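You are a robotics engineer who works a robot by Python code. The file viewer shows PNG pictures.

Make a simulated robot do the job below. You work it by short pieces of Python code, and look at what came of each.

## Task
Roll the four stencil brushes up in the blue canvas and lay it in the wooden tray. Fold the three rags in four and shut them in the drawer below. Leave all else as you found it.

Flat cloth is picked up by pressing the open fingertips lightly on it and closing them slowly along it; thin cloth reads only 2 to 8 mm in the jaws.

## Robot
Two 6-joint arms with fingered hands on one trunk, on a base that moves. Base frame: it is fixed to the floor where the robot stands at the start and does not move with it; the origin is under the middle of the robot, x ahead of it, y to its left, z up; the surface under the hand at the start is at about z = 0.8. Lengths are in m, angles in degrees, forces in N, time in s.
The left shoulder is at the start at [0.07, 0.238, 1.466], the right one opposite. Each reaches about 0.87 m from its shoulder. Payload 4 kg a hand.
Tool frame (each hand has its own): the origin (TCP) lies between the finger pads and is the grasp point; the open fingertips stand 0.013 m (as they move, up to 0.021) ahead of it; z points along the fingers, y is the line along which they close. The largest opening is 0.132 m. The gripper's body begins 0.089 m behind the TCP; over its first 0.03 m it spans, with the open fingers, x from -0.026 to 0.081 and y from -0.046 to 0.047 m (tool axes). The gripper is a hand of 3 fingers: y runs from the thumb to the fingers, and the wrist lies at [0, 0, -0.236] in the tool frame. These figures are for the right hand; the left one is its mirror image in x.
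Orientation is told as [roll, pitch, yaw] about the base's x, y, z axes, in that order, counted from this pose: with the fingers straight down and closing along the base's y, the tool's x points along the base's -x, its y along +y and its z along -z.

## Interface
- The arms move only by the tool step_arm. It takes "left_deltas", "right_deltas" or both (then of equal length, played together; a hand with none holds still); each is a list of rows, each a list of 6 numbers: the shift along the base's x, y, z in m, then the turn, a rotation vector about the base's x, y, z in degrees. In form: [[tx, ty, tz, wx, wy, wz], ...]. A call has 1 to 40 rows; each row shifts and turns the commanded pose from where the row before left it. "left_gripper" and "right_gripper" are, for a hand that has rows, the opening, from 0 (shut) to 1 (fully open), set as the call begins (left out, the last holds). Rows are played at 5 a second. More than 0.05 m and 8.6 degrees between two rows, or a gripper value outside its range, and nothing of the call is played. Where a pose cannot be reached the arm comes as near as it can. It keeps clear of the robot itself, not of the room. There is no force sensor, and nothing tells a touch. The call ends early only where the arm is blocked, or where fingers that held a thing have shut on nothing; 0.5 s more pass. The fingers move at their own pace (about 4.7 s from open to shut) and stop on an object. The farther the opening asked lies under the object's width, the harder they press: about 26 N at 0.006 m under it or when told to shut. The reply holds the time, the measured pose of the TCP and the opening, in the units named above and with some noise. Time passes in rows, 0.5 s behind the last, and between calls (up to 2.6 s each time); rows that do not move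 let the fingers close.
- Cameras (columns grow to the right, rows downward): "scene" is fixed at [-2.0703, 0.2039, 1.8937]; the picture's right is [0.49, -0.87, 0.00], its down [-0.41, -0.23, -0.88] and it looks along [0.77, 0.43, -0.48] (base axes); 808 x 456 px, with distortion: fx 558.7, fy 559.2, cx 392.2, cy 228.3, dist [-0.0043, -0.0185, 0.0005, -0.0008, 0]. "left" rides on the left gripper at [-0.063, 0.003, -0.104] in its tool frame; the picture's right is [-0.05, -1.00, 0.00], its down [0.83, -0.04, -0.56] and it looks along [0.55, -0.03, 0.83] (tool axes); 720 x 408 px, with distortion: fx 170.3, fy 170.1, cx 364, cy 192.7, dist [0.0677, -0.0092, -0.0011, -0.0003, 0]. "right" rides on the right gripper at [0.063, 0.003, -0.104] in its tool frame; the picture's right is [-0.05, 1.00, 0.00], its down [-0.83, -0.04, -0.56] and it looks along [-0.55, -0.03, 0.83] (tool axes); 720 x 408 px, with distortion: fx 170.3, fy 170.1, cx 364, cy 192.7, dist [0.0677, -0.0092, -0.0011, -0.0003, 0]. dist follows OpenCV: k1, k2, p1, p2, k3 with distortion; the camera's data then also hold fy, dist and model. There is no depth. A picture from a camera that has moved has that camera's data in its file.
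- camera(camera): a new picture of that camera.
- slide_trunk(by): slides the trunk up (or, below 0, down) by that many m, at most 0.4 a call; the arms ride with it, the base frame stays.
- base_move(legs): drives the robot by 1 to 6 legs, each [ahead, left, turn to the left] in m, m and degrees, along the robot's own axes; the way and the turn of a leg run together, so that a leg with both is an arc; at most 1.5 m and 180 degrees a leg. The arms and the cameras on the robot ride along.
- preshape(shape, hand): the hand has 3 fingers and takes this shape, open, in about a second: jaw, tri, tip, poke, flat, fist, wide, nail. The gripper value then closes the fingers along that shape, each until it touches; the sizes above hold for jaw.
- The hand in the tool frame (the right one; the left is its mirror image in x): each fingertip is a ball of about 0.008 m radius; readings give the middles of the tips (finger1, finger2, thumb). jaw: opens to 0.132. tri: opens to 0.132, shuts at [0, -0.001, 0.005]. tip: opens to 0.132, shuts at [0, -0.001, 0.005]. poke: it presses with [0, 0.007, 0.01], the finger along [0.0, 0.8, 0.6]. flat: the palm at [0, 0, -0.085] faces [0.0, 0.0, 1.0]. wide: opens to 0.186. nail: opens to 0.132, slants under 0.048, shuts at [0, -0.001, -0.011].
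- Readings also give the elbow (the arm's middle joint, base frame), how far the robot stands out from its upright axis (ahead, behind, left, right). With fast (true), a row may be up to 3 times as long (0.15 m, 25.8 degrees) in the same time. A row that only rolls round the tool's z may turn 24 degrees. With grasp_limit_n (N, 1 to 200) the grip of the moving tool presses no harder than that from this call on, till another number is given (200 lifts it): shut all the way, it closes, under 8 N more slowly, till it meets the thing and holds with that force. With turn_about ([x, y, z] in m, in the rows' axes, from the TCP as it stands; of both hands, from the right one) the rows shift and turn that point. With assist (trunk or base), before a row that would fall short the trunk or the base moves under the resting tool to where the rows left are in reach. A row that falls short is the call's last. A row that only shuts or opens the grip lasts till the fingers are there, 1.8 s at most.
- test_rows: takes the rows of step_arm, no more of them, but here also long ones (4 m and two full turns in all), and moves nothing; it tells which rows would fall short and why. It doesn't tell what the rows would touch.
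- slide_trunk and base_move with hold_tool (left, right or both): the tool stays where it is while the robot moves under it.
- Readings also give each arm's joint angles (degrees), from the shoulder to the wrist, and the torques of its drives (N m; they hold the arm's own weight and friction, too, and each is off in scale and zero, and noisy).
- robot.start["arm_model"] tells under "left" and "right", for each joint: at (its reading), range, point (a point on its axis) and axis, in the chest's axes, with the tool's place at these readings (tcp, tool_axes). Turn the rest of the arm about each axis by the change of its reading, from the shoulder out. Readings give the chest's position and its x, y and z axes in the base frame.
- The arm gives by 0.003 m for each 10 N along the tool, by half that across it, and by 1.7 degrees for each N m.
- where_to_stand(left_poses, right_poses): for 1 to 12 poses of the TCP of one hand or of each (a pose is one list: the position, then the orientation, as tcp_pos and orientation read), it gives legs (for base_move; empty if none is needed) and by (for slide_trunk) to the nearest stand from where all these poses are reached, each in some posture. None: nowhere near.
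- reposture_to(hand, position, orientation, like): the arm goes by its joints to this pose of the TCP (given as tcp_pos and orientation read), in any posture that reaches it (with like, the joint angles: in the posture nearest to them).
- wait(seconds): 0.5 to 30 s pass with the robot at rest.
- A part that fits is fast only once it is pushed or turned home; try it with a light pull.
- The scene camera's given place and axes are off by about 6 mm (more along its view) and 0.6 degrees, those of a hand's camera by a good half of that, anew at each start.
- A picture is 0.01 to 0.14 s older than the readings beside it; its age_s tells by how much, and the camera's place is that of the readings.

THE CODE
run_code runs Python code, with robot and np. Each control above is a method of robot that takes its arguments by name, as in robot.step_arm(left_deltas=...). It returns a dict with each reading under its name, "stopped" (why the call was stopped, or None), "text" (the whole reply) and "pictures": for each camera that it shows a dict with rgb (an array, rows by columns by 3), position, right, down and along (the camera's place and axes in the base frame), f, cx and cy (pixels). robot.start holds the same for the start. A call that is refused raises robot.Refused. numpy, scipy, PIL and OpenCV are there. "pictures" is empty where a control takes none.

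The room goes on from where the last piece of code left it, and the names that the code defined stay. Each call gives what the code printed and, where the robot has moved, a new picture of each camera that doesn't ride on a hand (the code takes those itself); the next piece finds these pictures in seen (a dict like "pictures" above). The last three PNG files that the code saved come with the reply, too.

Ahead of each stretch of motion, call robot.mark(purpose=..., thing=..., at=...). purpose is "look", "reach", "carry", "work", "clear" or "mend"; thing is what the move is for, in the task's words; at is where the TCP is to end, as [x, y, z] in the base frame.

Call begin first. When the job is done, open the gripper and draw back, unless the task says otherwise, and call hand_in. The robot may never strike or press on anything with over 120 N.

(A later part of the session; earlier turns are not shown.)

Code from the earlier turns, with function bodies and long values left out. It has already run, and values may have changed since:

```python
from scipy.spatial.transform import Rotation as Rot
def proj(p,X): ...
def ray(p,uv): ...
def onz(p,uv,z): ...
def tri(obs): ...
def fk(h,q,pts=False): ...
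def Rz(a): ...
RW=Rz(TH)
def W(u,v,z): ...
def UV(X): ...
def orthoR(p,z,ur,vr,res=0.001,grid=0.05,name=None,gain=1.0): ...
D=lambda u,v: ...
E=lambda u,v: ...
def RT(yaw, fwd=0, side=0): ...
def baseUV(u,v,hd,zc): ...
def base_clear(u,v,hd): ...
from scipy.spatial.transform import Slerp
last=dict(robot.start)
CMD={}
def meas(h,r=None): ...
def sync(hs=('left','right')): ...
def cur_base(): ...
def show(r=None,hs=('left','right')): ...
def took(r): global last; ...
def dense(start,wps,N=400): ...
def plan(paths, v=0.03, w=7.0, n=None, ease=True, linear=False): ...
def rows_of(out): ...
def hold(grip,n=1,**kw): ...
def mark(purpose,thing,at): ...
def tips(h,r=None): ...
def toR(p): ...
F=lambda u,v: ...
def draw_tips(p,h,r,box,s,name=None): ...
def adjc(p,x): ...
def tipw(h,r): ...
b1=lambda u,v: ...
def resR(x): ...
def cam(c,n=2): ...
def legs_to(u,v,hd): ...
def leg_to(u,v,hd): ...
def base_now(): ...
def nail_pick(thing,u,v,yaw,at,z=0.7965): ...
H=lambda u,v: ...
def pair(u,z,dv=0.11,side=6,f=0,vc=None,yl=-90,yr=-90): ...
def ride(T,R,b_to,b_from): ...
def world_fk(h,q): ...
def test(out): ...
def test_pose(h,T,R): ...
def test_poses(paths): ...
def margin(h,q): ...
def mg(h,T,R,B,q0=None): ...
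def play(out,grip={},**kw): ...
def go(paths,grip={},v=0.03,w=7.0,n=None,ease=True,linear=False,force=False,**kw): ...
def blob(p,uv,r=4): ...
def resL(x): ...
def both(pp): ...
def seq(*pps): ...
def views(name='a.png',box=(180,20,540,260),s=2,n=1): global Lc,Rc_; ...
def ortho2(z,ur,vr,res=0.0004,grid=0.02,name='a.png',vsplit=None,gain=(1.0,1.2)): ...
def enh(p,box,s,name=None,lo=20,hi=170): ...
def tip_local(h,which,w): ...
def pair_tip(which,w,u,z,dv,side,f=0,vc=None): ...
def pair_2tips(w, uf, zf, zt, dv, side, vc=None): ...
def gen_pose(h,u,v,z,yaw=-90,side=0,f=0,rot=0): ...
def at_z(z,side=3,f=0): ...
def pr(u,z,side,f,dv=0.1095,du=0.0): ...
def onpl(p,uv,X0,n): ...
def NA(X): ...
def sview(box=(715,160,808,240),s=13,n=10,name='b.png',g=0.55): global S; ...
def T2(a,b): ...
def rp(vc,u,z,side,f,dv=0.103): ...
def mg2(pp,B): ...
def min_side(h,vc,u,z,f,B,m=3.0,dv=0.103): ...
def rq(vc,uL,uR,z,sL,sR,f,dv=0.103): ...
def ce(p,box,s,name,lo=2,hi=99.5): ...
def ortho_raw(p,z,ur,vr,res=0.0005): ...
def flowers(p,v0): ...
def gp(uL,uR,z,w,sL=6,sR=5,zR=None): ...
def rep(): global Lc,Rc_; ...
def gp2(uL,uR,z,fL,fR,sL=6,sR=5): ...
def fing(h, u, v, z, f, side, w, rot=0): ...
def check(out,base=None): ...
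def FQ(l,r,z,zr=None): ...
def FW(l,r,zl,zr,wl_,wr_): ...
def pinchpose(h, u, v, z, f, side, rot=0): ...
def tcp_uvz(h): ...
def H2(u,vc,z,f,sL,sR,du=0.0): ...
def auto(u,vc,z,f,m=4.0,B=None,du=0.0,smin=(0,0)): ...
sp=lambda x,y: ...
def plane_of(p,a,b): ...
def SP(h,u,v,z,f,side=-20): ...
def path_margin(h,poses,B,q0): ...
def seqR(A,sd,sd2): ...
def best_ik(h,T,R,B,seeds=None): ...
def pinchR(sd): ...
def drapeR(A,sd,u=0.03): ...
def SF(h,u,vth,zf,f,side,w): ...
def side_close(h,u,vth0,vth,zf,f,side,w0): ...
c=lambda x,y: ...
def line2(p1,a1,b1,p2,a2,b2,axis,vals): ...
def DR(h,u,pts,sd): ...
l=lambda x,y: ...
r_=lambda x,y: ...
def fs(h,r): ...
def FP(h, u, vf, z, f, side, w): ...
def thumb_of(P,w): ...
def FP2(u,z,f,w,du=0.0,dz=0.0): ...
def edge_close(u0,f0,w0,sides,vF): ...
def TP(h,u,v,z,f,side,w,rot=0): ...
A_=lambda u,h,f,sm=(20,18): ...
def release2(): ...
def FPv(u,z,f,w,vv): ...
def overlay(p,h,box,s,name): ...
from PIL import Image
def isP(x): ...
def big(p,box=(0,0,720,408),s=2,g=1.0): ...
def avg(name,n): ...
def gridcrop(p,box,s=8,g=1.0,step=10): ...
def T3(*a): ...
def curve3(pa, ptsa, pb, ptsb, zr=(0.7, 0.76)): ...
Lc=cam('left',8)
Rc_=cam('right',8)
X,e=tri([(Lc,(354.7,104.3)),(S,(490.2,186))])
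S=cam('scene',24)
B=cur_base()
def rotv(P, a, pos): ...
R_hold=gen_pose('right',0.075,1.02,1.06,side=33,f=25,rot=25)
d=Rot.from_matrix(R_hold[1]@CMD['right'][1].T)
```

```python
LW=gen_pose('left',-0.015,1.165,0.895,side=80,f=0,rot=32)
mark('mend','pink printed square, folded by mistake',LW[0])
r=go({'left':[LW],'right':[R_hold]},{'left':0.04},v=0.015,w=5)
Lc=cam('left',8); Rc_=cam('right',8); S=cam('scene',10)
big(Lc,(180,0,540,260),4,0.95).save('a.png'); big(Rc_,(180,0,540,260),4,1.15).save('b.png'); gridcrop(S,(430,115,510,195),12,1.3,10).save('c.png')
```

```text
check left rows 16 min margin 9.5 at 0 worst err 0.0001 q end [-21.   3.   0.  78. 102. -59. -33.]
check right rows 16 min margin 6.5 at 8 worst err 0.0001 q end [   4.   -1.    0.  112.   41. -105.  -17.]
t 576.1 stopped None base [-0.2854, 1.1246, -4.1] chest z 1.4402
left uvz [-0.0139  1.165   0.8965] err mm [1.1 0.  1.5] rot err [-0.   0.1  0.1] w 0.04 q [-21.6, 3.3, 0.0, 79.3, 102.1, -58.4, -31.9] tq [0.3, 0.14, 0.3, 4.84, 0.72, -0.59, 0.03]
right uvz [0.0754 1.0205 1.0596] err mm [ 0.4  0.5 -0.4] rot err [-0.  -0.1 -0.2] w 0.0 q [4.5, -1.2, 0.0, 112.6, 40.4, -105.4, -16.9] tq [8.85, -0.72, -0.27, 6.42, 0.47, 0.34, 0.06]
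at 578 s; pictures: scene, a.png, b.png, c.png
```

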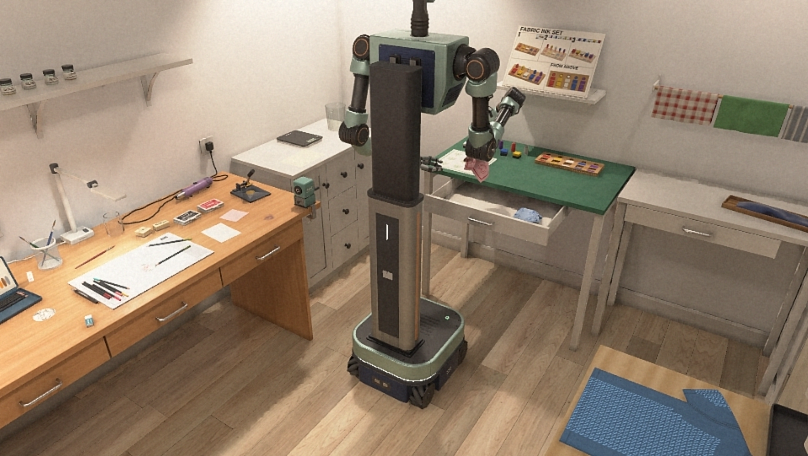

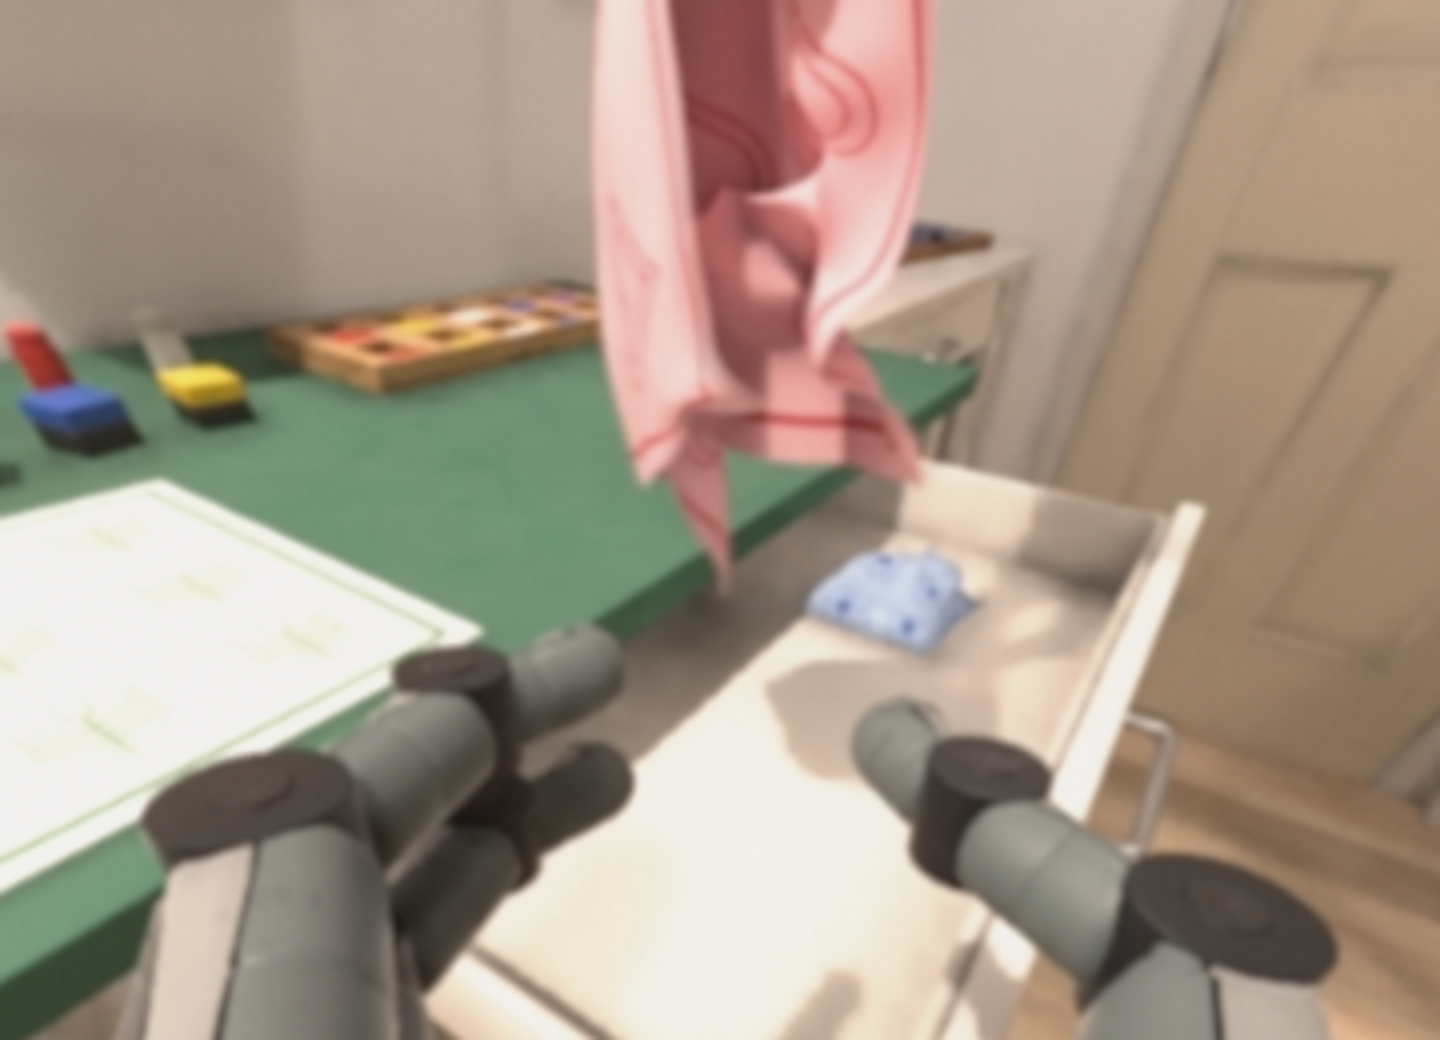

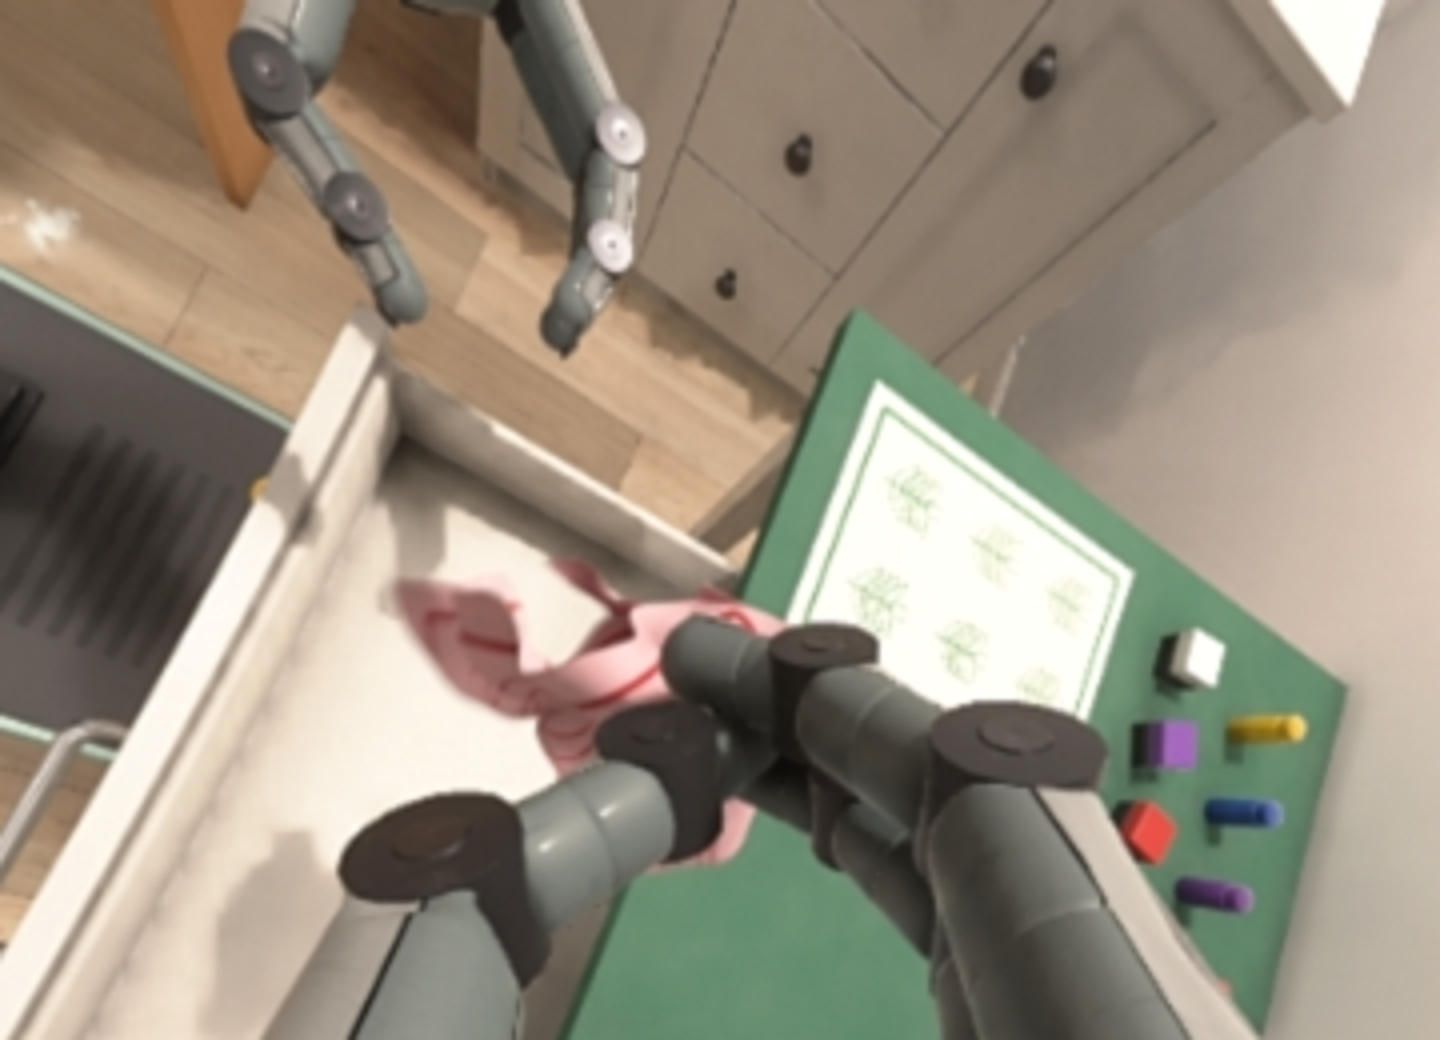

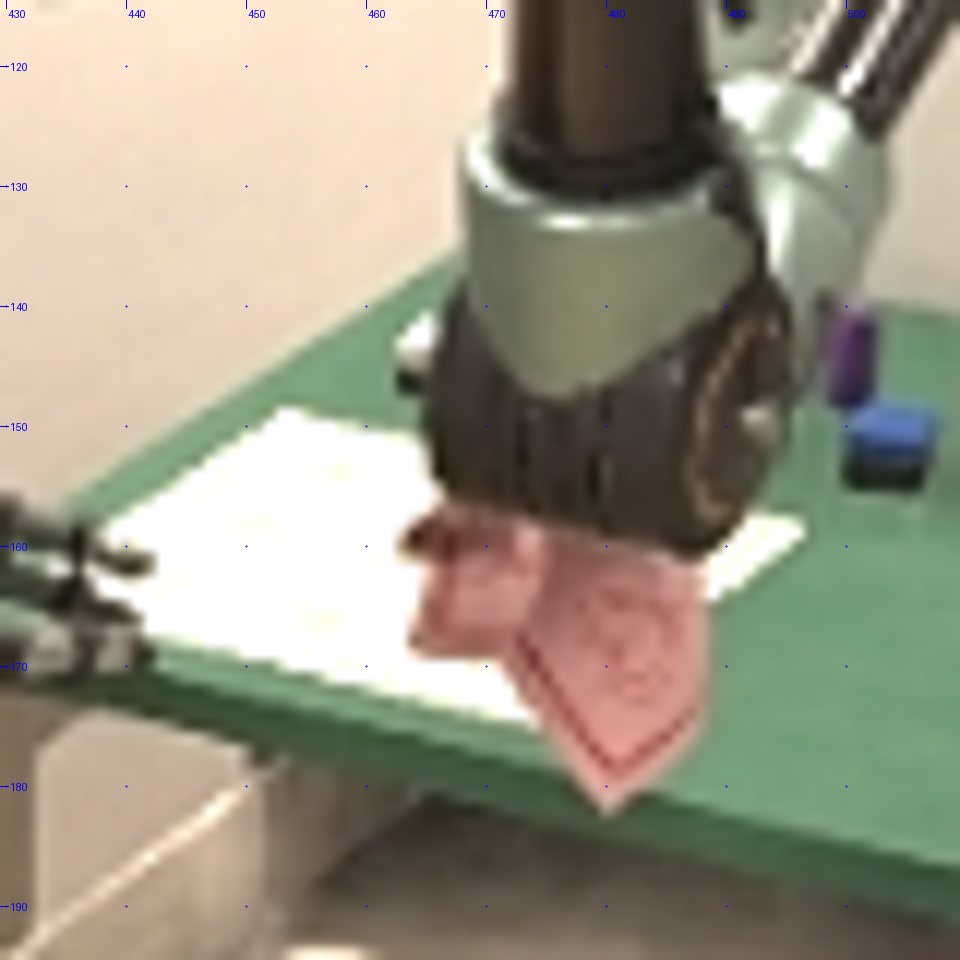

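```python
Lc=cam('left',16); Rc_=cam('right',16)
gridcrop(Lc,(315,0,425,160),7,1.0).save('a.png'); gridcrop(Rc_,(270,125,390,215),10,1.25).save('b.png')
print(T3((Lc,(359.5,98)),(Rc_,(318,140.5))),T3((Lc,(359.5,98)),(S,(462.8,160))),T3((Rc_,(318,140.5)),(S,(462.8,160))))
print(T3((Lc,(361.5,150)),(S,(480,182.5))),T3((Lc,(410,121)),(S,(480,182.5))),T3((Lc,(410,121)),(Rc_,(278,146))))
```

```text
(array([0.0439, 1.0791, 0.9236]), [[4.2, 1.2], [3.2, -0.2]]) (array([0.0495, 1.0777, 0.9221]), [[0.4, 1.4], [0.1, -0.3]]) (array([0.0405, 1.0749, 0.925 ]), [[-0.1, 0.9], [-0.3, -0.1]])
(array([0.0907, 1.0032, 0.8137]), [[0.2, 0.9], [0.2, -0.3]]) (array([0.0195, 0.9676, 0.8614]), [[1.5, 8.3], [1.2, -2.6]]) (array([-0.0014,  1.0497,  0.9044]), [[1.5, 0.1], [1.3, 0.2]])
at 578 s; pictures: a.png, b.png
```

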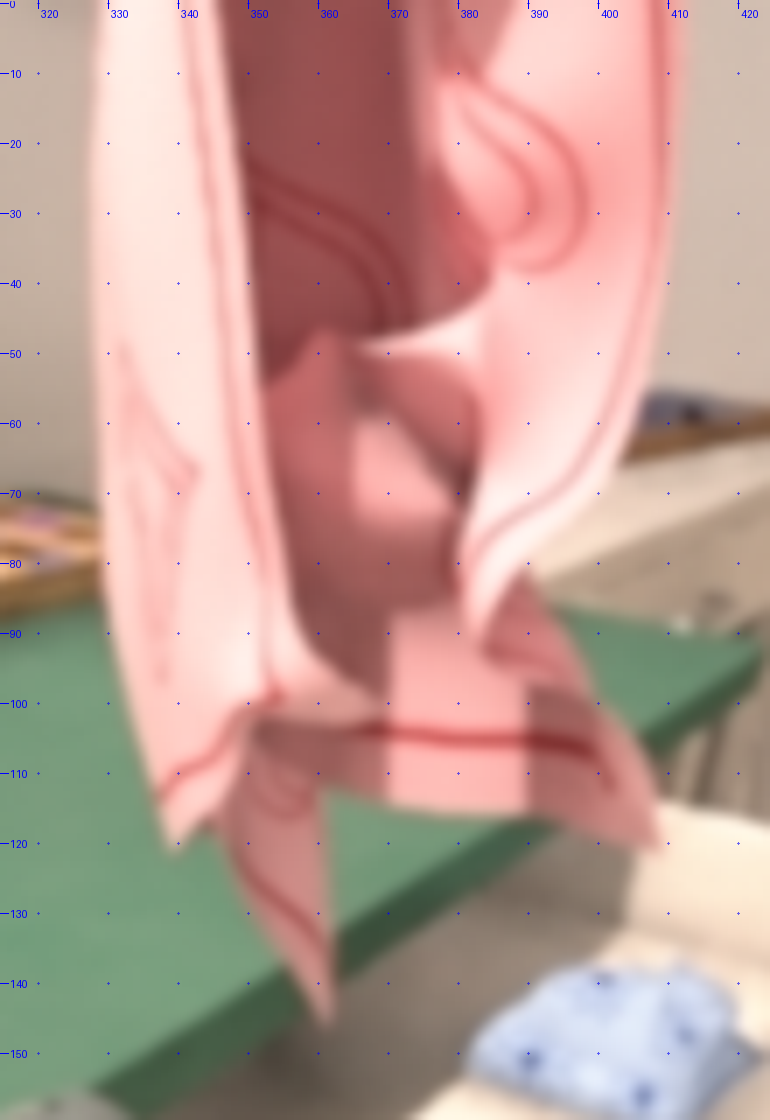

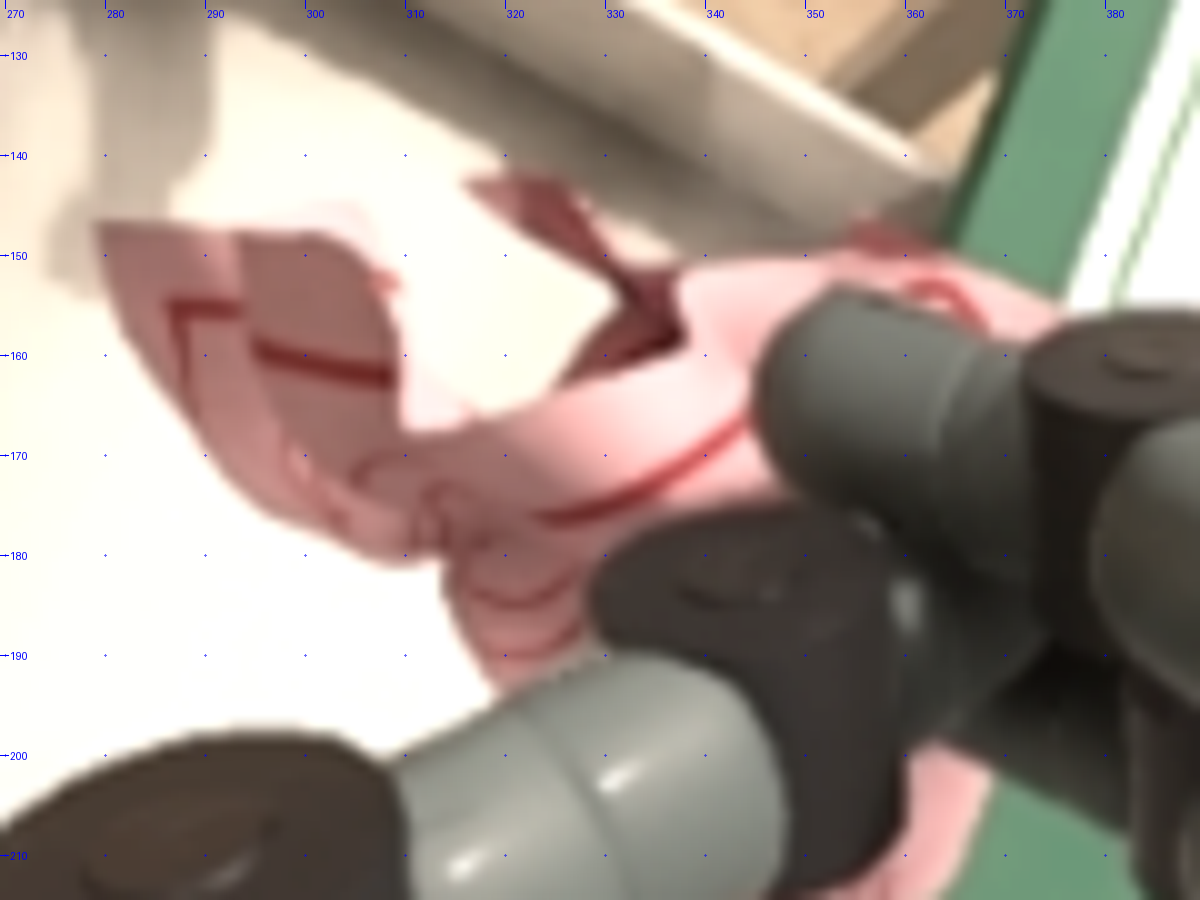

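```python
print(T3((Lc,(368.5,99)),(Rc_,(315.5,142.7)),(S,(462.5,160))))
print(T3((Lc,(368.5,99)),(Rc_,(315.5,142.7))))
print('kink',T3((Lc,(339.5,121.5)),(Rc_,(355,146))),T3((Lc,(339.5,121.5)),(S,(463.7,169))))
print('hem',curve3(Rc_,[(318,142.5),(322,142),(326,142.5),(329,146),(332,151)],Lc,[(368.5,99),(362,95),(357,89),(355,80),(352.5,60),(350,35),(345,0)],(0.9,1.0)))
print('hem2',curve3(Rc_,[(318,145),(322,148),(327,151),(331,154)],Lc,[(368.5,99),(360,102),(351,102),(348,110),(339.5,121.5)],(0.88,1.0)))
print(UV(Lc['position']))
for px in [(353.5,99),(343,67),(338,85)]:
    d=RW.T@ray(Lc,px); o=UV(Lc['position']); print(px,[np.round(o+d*(vv-o[1])/d[1],4).tolist() for vv in (1.075,1.065,1.055)])
print(tips('left'))
```

```text
(array([0.0396, 1.0739, 0.9239]), [[1.5, -0.4], [1.4, -0.7], [0.1, 0.2]])
(array([0.0398, 1.0732, 0.923 ]), [[1.6, 0.4], [1.3, -0.0]])
kink (array([0.0825, 1.095 , 0.9033]), [[-13.1, -6.3], [-9.5, 1.2]]) (array([0.0729, 1.0783, 0.8811]), [[3.6, 10.4], [0.9, -2.6]])
hem [[0.0412 1.0741 0.9233 0.0353]
 [0.0456 1.0767 0.9258 0.1497]
 [0.0505 1.0777 0.9288 0.0478]
 [0.0558 1.0745 0.9311 0.0741]
 [0.0617 1.0689 0.9348 0.0514]]
hem2 [[0.0425 1.0712 0.9224 0.3643]
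 [0.0491 1.0709 0.9194 0.1153]
 [0.0572 1.0711 0.9167 0.033 ]
 [0.0643 1.0702 0.9152 0.1104]]
[-0.0588  1.2433  0.9773]
(353.5, 99) [[0.0595, 1.075, 0.92], [0.0665, 1.065, 0.9166], [0.0735, 1.055, 0.9132]]
(343, 67) [[0.0723, 1.075, 0.9453], [0.0801, 1.065, 0.9434], [0.0879, 1.055, 0.9416]]
(338, 85) [[0.0799, 1.075, 0.9292], [0.0881, 1.065, 0.9264], [0.0964, 1.055, 0.9235]]
[[ 0.0137  1.1738  0.9073]
 [ 0.0104  1.1776  0.8836]
 [-0.0365  1.1467  0.8958]]
at 578 s; pictures: none, as the robot has not moved
```

```python
GL=gen_pose('left',0.063,1.070,0.927,side=82,f=0,rot=48)
print(best_ik('left',*GL,cur_base()))
zt=GL[1][:,2]
r=go({'left':[(GL[0]-0.05*zt,GL[1]),GL]},{'left':0.034},v=0.018,w=5)
Lc=cam('left',6); Rc_=cam('right',6); print(tips('left'))
big(Lc,(260,80,470,260),5,0.95).save('a.png'); big(Rc_,(250,80,460,260),5,1.2).save('b.png')
```

```text
(np.float64(-6.4), array([-19., -16.,   0.,  79.,  95., -42., -36.]))
check left rows 10 min margin -6.4 at 9 worst err 0.0001 q end [-19. -16.   0.  79.  95. -42. -36.]
Traceback (most recent call last):
  File "code244", line 4, in <module>
    r=go({'left':[(GL[0]-0.05*zt,GL[1]),GL]},{'left':0.034},v=0.018,w=5)
  File "code41", line 22, in go
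    out=plan(paths,v,w,n,ease,linear); check(out)
                                       ~~~~~^^^^^
  File "code110", line 10, in check
    if mmin<99: raise RuntimeError('margin too small')
                ^^^^^^^^^^^^^^^^^^^^^^^^^^^^^^^^^^^^^^
RuntimeError: margin too small
at 578 s; pictures: none, as the robot has not moved
```

```python
B=cur_base()
R_h2=gen_pose('right',0.075,1.055,1.06,side=36,f=25,rot=21)
print(best_ik('right',*R_h2,B))
for rot in (32,36,40):
    print(rot,best_ik('left',*gen_pose('left',0.066,1.105,0.927,side=86,f=0,rot=rot),B))
GL=gen_pose('left',0.066,1.105,0.927,side=86,f=0,rot=36); zt=GL[1][:,2]
r=go({'left':[(GL[0]-0.06*zt,GL[1])],'right':[R_h2]},{'left':0.038},v=0.008,w=3)
Lc=cam('left',8); Rc_=cam('right',8); S=cam('scene',8); print(tips('left'))
gridcrop(Lc,(290,30,450,220),6,1.0).save('a.png'); gridcrop(Rc_,(260,60,420,215),7,1.25).save('b.png')
```

```text
(np.float64(3.5), array([   3.,   -8.,    0.,  112.,   35., -104.,  -17.]))
32 (np.float64(5.2), array([-10.,  -4.,   0.,  71.,  99., -59., -31.]))
36 (np.float64(4.0), array([-12.,  -6.,   0.,  73., 100., -55., -33.]))
40 (np.float64(2.5), array([-14.,  -7.,   0.,  74., 102., -52., -35.]))
check left rows 10 min margin 10.3 at 9 worst err 0.0000 q end [-18.   1.   0.  79. 106. -57. -32.]
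check right rows 10 min margin 3.5 at 9 worst err 0.0000 q end [   3.   -8.    0.  112.   35. -104.  -17.]
t 579.9 stopped None base [-0.2854, 1.1246, -4.1] chest z 1.4402
left uvz [0.0315 1.1538 0.933 ] err mm [0.7 0.4 1.8] rot err [ 0. -0. -0.] w 0.0375 q [-18.2, 0.8, 0.0, 79.8, 105.7, -57.0, -31.6] tq [2.42, 0.46, 0.33, 4.7, 0.67, -0.55, 0.11]
right uvz [0.0753 1.0557 1.0603] err mm [0.3 0.7 0.3] rot err [-0.1 -0.1 -0.1] w 0.0 q [3.4, -8.5, 0.0, 112.4, 34.8, -104.5, -16.7] tq [9.16, -1.86, -0.13, 6.07, 0.59, 0.22, 0.05]
[[0.0572 1.1651 0.9452]
 [0.0555 1.1664 0.9203]
 [0.0119 1.1343 0.9333]]
at 580 s; pictures: scene, a.png, b.png
```

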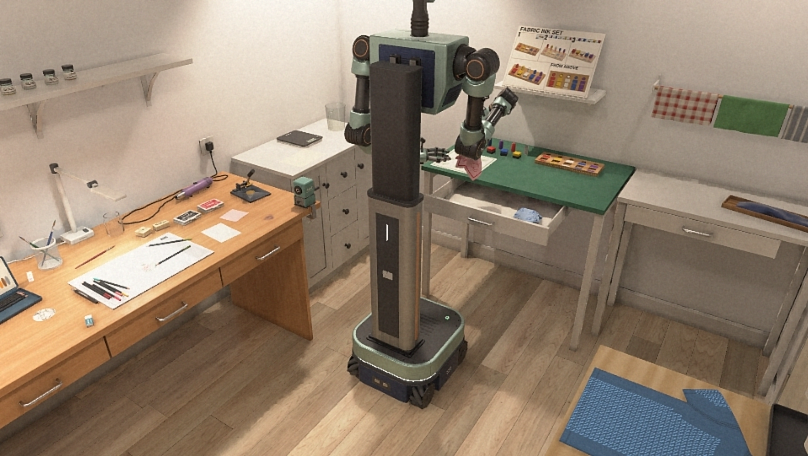

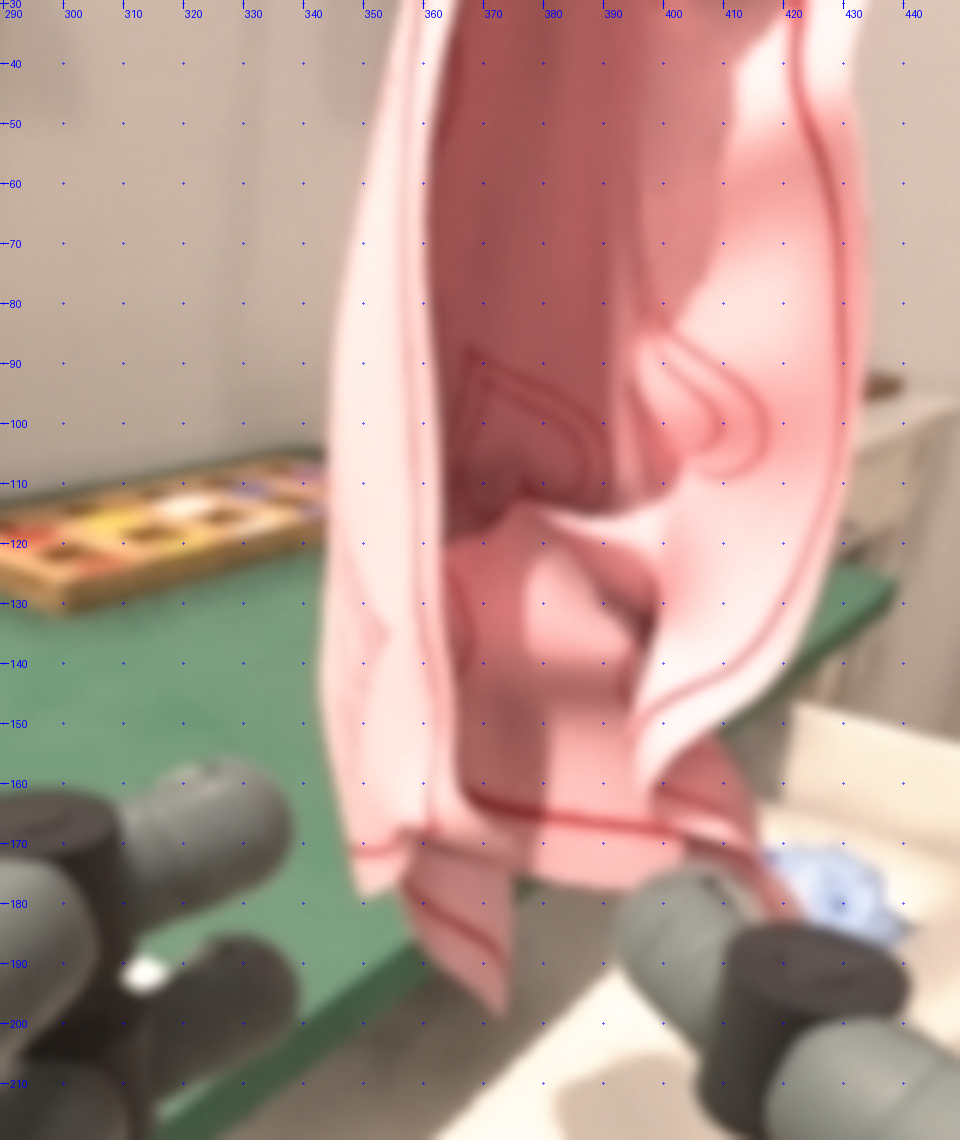

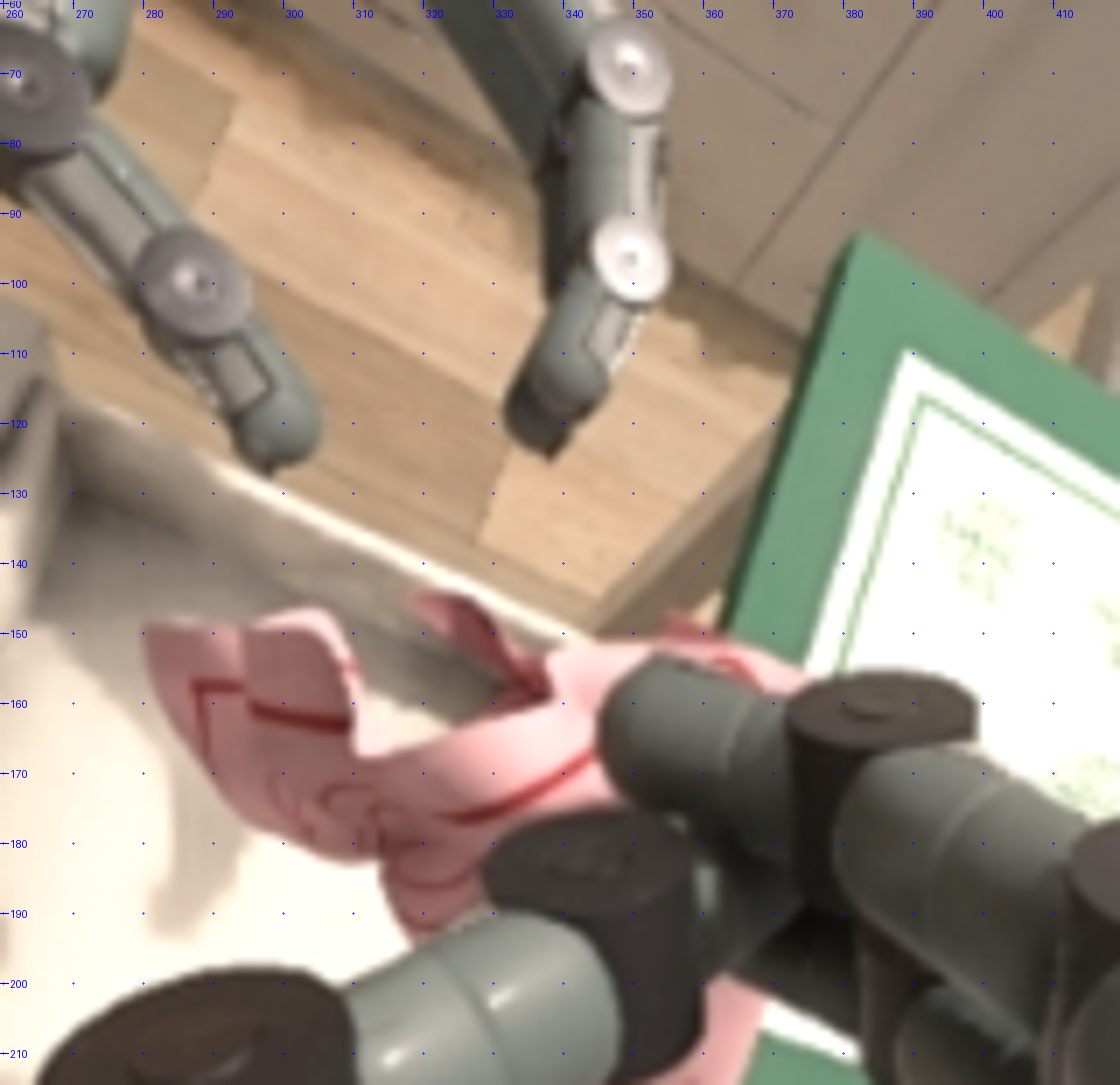

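```python
print(T3((Lc,(377,171)),(Rc_,(318.5,146))))
GL=gen_pose('left',0.066,1.102,0.929,side=86,f=0,rot=36)
r=go({'left':[GL]},v=0.015,w=3)
La1=cam('left',4); Ra1=cam('right',4)
r=hold({'left':0.0},n=3,grasp_limit_n=20)
Lc=cam('left',6); Rc_=cam('right',6); print(tips('left'))
def pair(a,b,name,bx1,bx2=None,s=4,g=(1.0,1.15)):
    a=big(a,bx1,s,g[0]); b=big(b,bx2 or bx1,s,g[1]); im=Image.new('RGB',(a.width+b.width,max(a.height,b.height))); im.paste(a,(0,0)); im.paste(b,(a.width,0)); im.save(name)
pair(La1,Ra1,'a.png',(270,60,470,260)); pair(Lc,Rc_,'b.png',(270,60,470,260))
```

```text
(array([0.0449, 1.1144, 0.9234]), [[1.0, 0.3], [0.7, -0.0]])
check left rows 7 min margin 3.5 at 6 worst err 0.0001 q end [-12.  -6.   0.  73. 100. -55. -32.]
t 581.8 stopped None base [-0.2854, 1.1246, -4.1] chest z 1.4402
left uvz [0.0666 1.1021 0.9306] err mm [0.6 0.1 1.6] rot err [0.1 0.  0.1] w 0.0375 q [-12.2, -6.0, 0.0, 74.1, 99.1, -55.1, -31.7] tq [3.32, -2.57, 0.37, 5.28, 0.62, -0.48, 0.14]
t 584.7 stopped None base [-0.2854, 1.1246, -4.1] chest z 1.4402
left uvz [0.0663 1.1022 0.9307] err mm [0.3 0.2 1.7] rot err [ 0.1  0.1 -0. ] w 0.0 q [-12.2, -6.0, 0.0, 74.1, 99.2, -55.1, -31.7] tq [3.67, -2.09, 0.33, 4.96, 0.68, -0.5, 0.09]
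[[0.0743 1.0991 0.9424]
 [0.0742 1.1013 0.9178]
 [0.0657 1.0959 0.9305]]
at 585 s; pictures: scene, a.png, b.png
```

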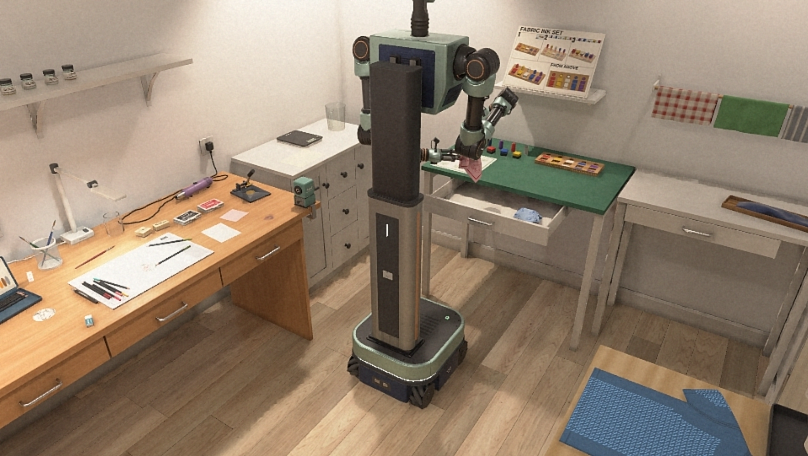

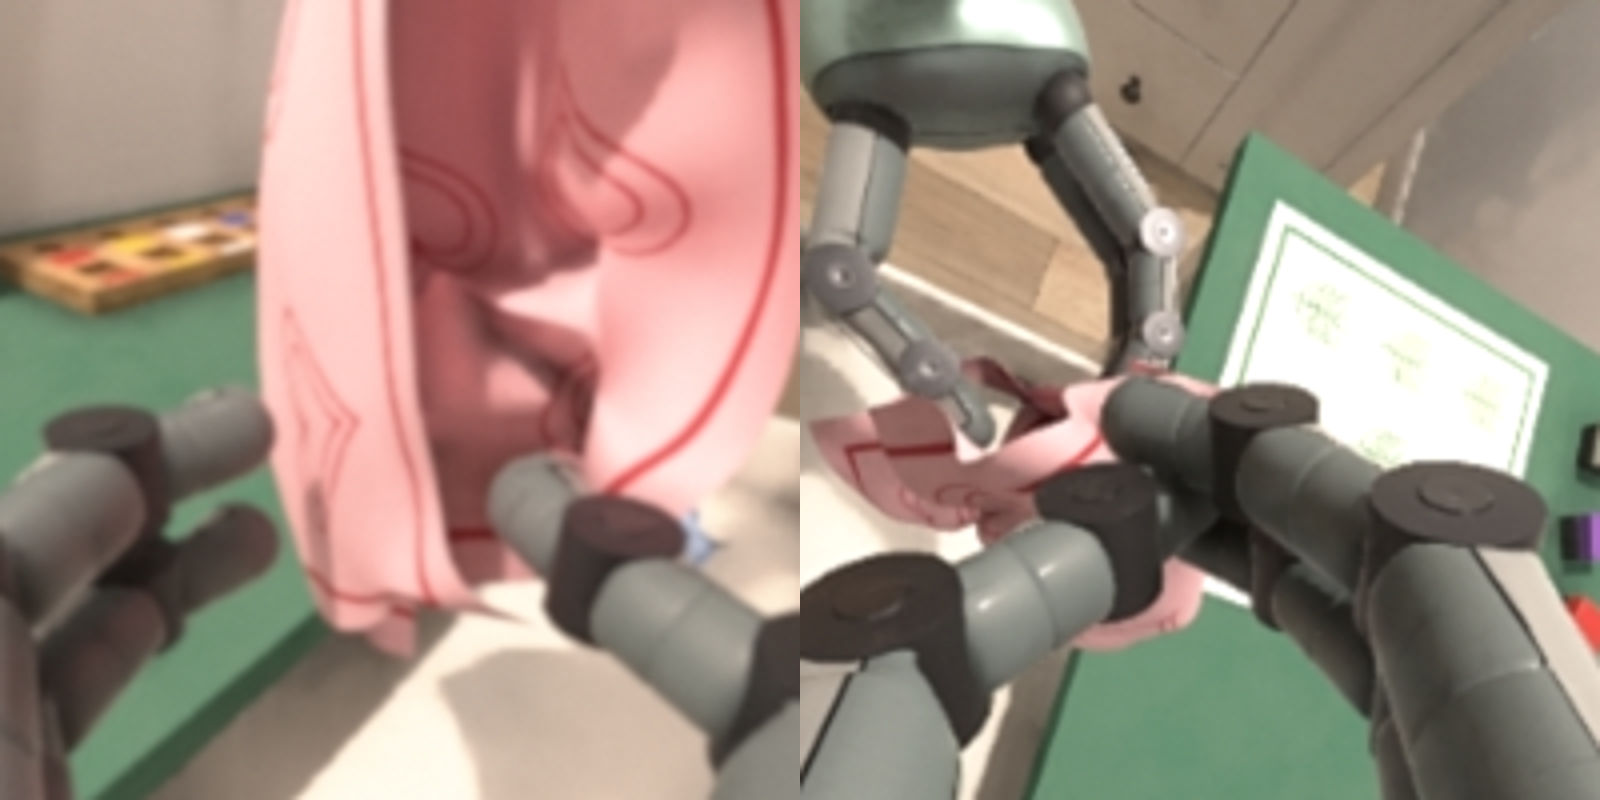

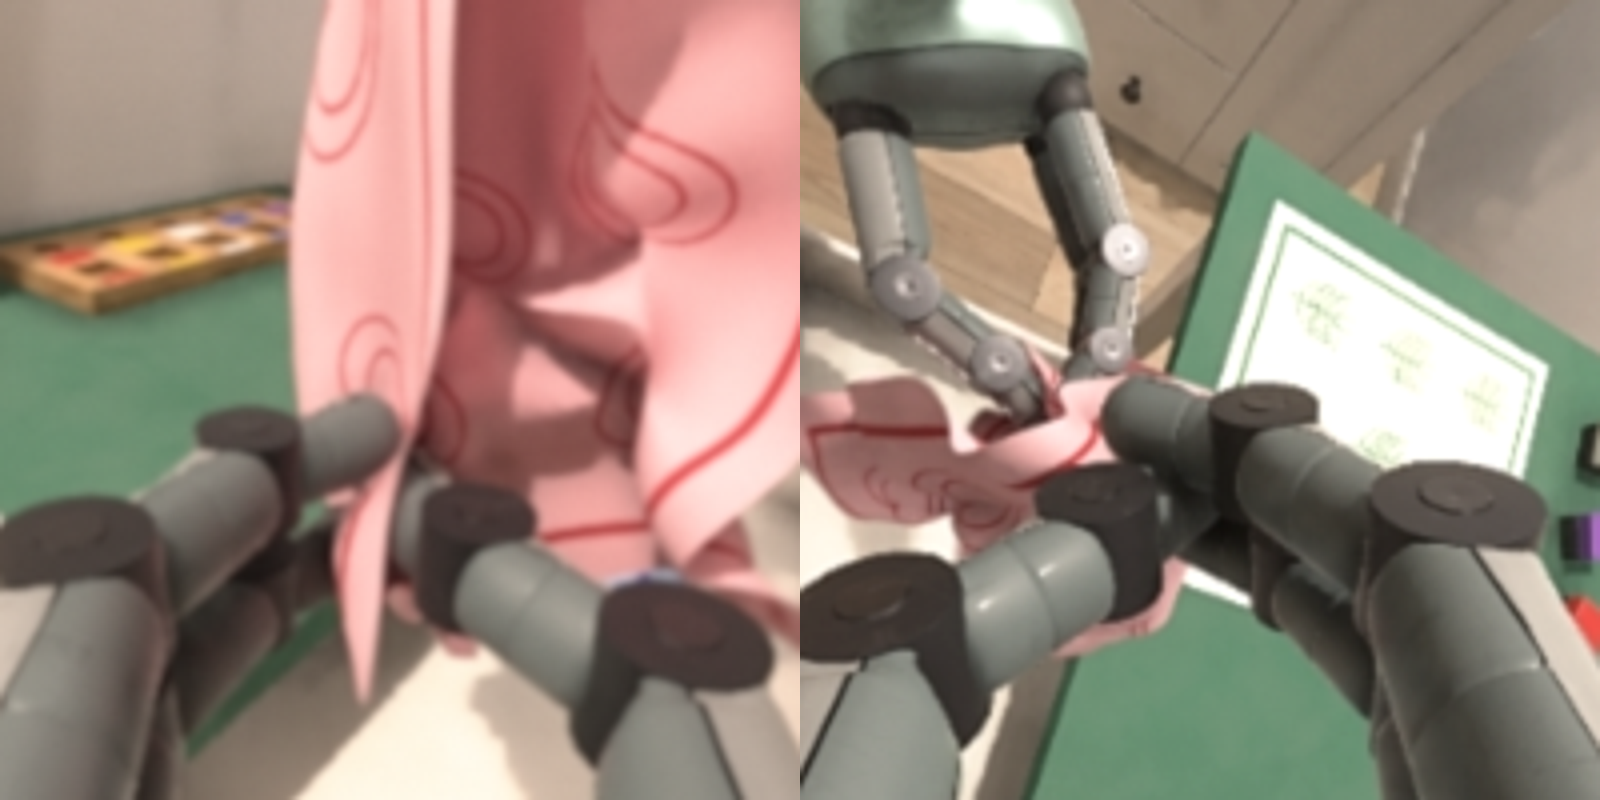

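```python
B=cur_base()
RS=SP('right',0.09,1.005,1.06,26,-28); LS=gen_pose('left',0.09,1.16,1.06,side=38,f=25)
Rm_=gen_pose('right',0.082,1.025,1.06,side=33,f=22,rot=45); Lm_=gen_pose('left',0.078,1.15,0.99,side=62,f=10,rot=18)
print(best_ik('right',*RS,B),best_ik('left',*LS,B))
r=go({'left':[Lm_,LS],'right':[(Rm_[0],Slerp([0,1],Rot.from_matrix([CMD['right'][1],RS[1]]))(0.5).as_matrix()),RS]},v=0.014,w=5)
Lc=cam('left',6); Rc_=cam('right',6); S=cam('scene',8)
big(Lc,(180,0,540,260),4,0.95).save('a.png'); big(Rc_,(180,0,540,260),4,1.15).save('b.png'); gridcrop(S,(430,115,520,205),11,1.3,10).save('c.png')
```

```text
(np.float64(-6.8), array([ -9., -19.,   0., 126.,   8., -90., -89.])) (np.float64(-0.2), array([ -3., -10.,   0., 118.,  29., -93.,  -4.]))
check left rows 16 min margin -0.2 at 15 worst err 0.0001 q end [ -3. -10.   0. 118.  29. -93.  -4.]
check right rows 16 min margin -6.8 at 15 worst err 0.0001 q end [ -9. -19.   0. 126.   8. -90. -89.]
Traceback (most recent call last):
  File "code247", line 5, in <module>
    r=go({'left':[Lm_,LS],'right':[(Rm_[0],Slerp([0,1],Rot.from_matrix([CMD['right'][1],RS[1]]))(0.5).as_matrix()),RS]},v=0.014,w=5)
  File "code41", line 22, in go
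    out=plan(paths,v,w,n,ease,linear); check(out)
                                       ~~~~~^^^^^
  File "code110", line 10, in check
    if mmin<99: raise RuntimeError('margin too small')
                ^^^^^^^^^^^^^^^^^^^^^^^^^^^^^^^^^^^^^^
RuntimeError: margin too small
at 585 s; pictures: none, as the robot has not moved
```

```python
RS=SP('right',0.09,1.015,1.06,44,-25); LS=gen_pose('left',0.09,1.17,1.06,side=42,f=25)
print(best_ik('right',*RS,B),best_ik('left',*LS,B))
r=go({'left':[Lm_,LS],'right':[(W(0.082,1.03,1.06),Slerp([0,1],Rot.from_matrix([CMD['right'][1],RS[1]]))(0.5).as_matrix()),RS]},v=0.014,w=5)
Lc=cam('left',6); Rc_=cam('right',6); S=cam('scene',8)
big(Lc,(180,0,540,260),4,0.95).save('a.png'); big(Rc_,(180,0,540,260),4,1.15).save('b.png'); gridcrop(S,(430,115,520,205),11,1.3,10).save('c.png')
```

```text
(np.float64(10.8), array([ -8.,  -1.,   0., 121.,  39., -82., -74.])) (np.float64(6.5), array([ -3.,  -3.,   0., 117.,  39., -90.,  -2.]))
check left rows 15 min margin 4.0 at 0 worst err 0.0001 q end [ -3.  -3.   0. 117.  39. -90.  -2.]
check right rows 15 min margin 3.6 at 0 worst err 0.0000 q end [ -8.  -1.   0. 121.  39. -82. -74.]
t 591.6 stopped None base [-0.2854, 1.1246, -4.1] chest z 1.4402
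left uvz [0.0902 1.1703 1.0618] err mm [0.2 0.3 1.8] rot err [-0.1  0.   0.1] w 0.0 q [-2.9, -3.0, 0.0, 117.1, 39.5, -90.3, -1.6] tq [7.03, -1.05, 0.36, 5.5, 0.64, 0.25, 0.1]
right uvz [0.0902 1.0154 1.0601] err mm [0.2 0.4 0.1] rot err [-0.2  0.1 -0. ] w 0.0 q [-8.0, -1.1, 0.0, 121.2, 38.3, -82.7, -74.4] tq [5.53, -0.03, -0.2, 7.02, 0.56, 0.5, 0.09]
at 593 s; pictures: scene, a.png, b.png, c.png
```

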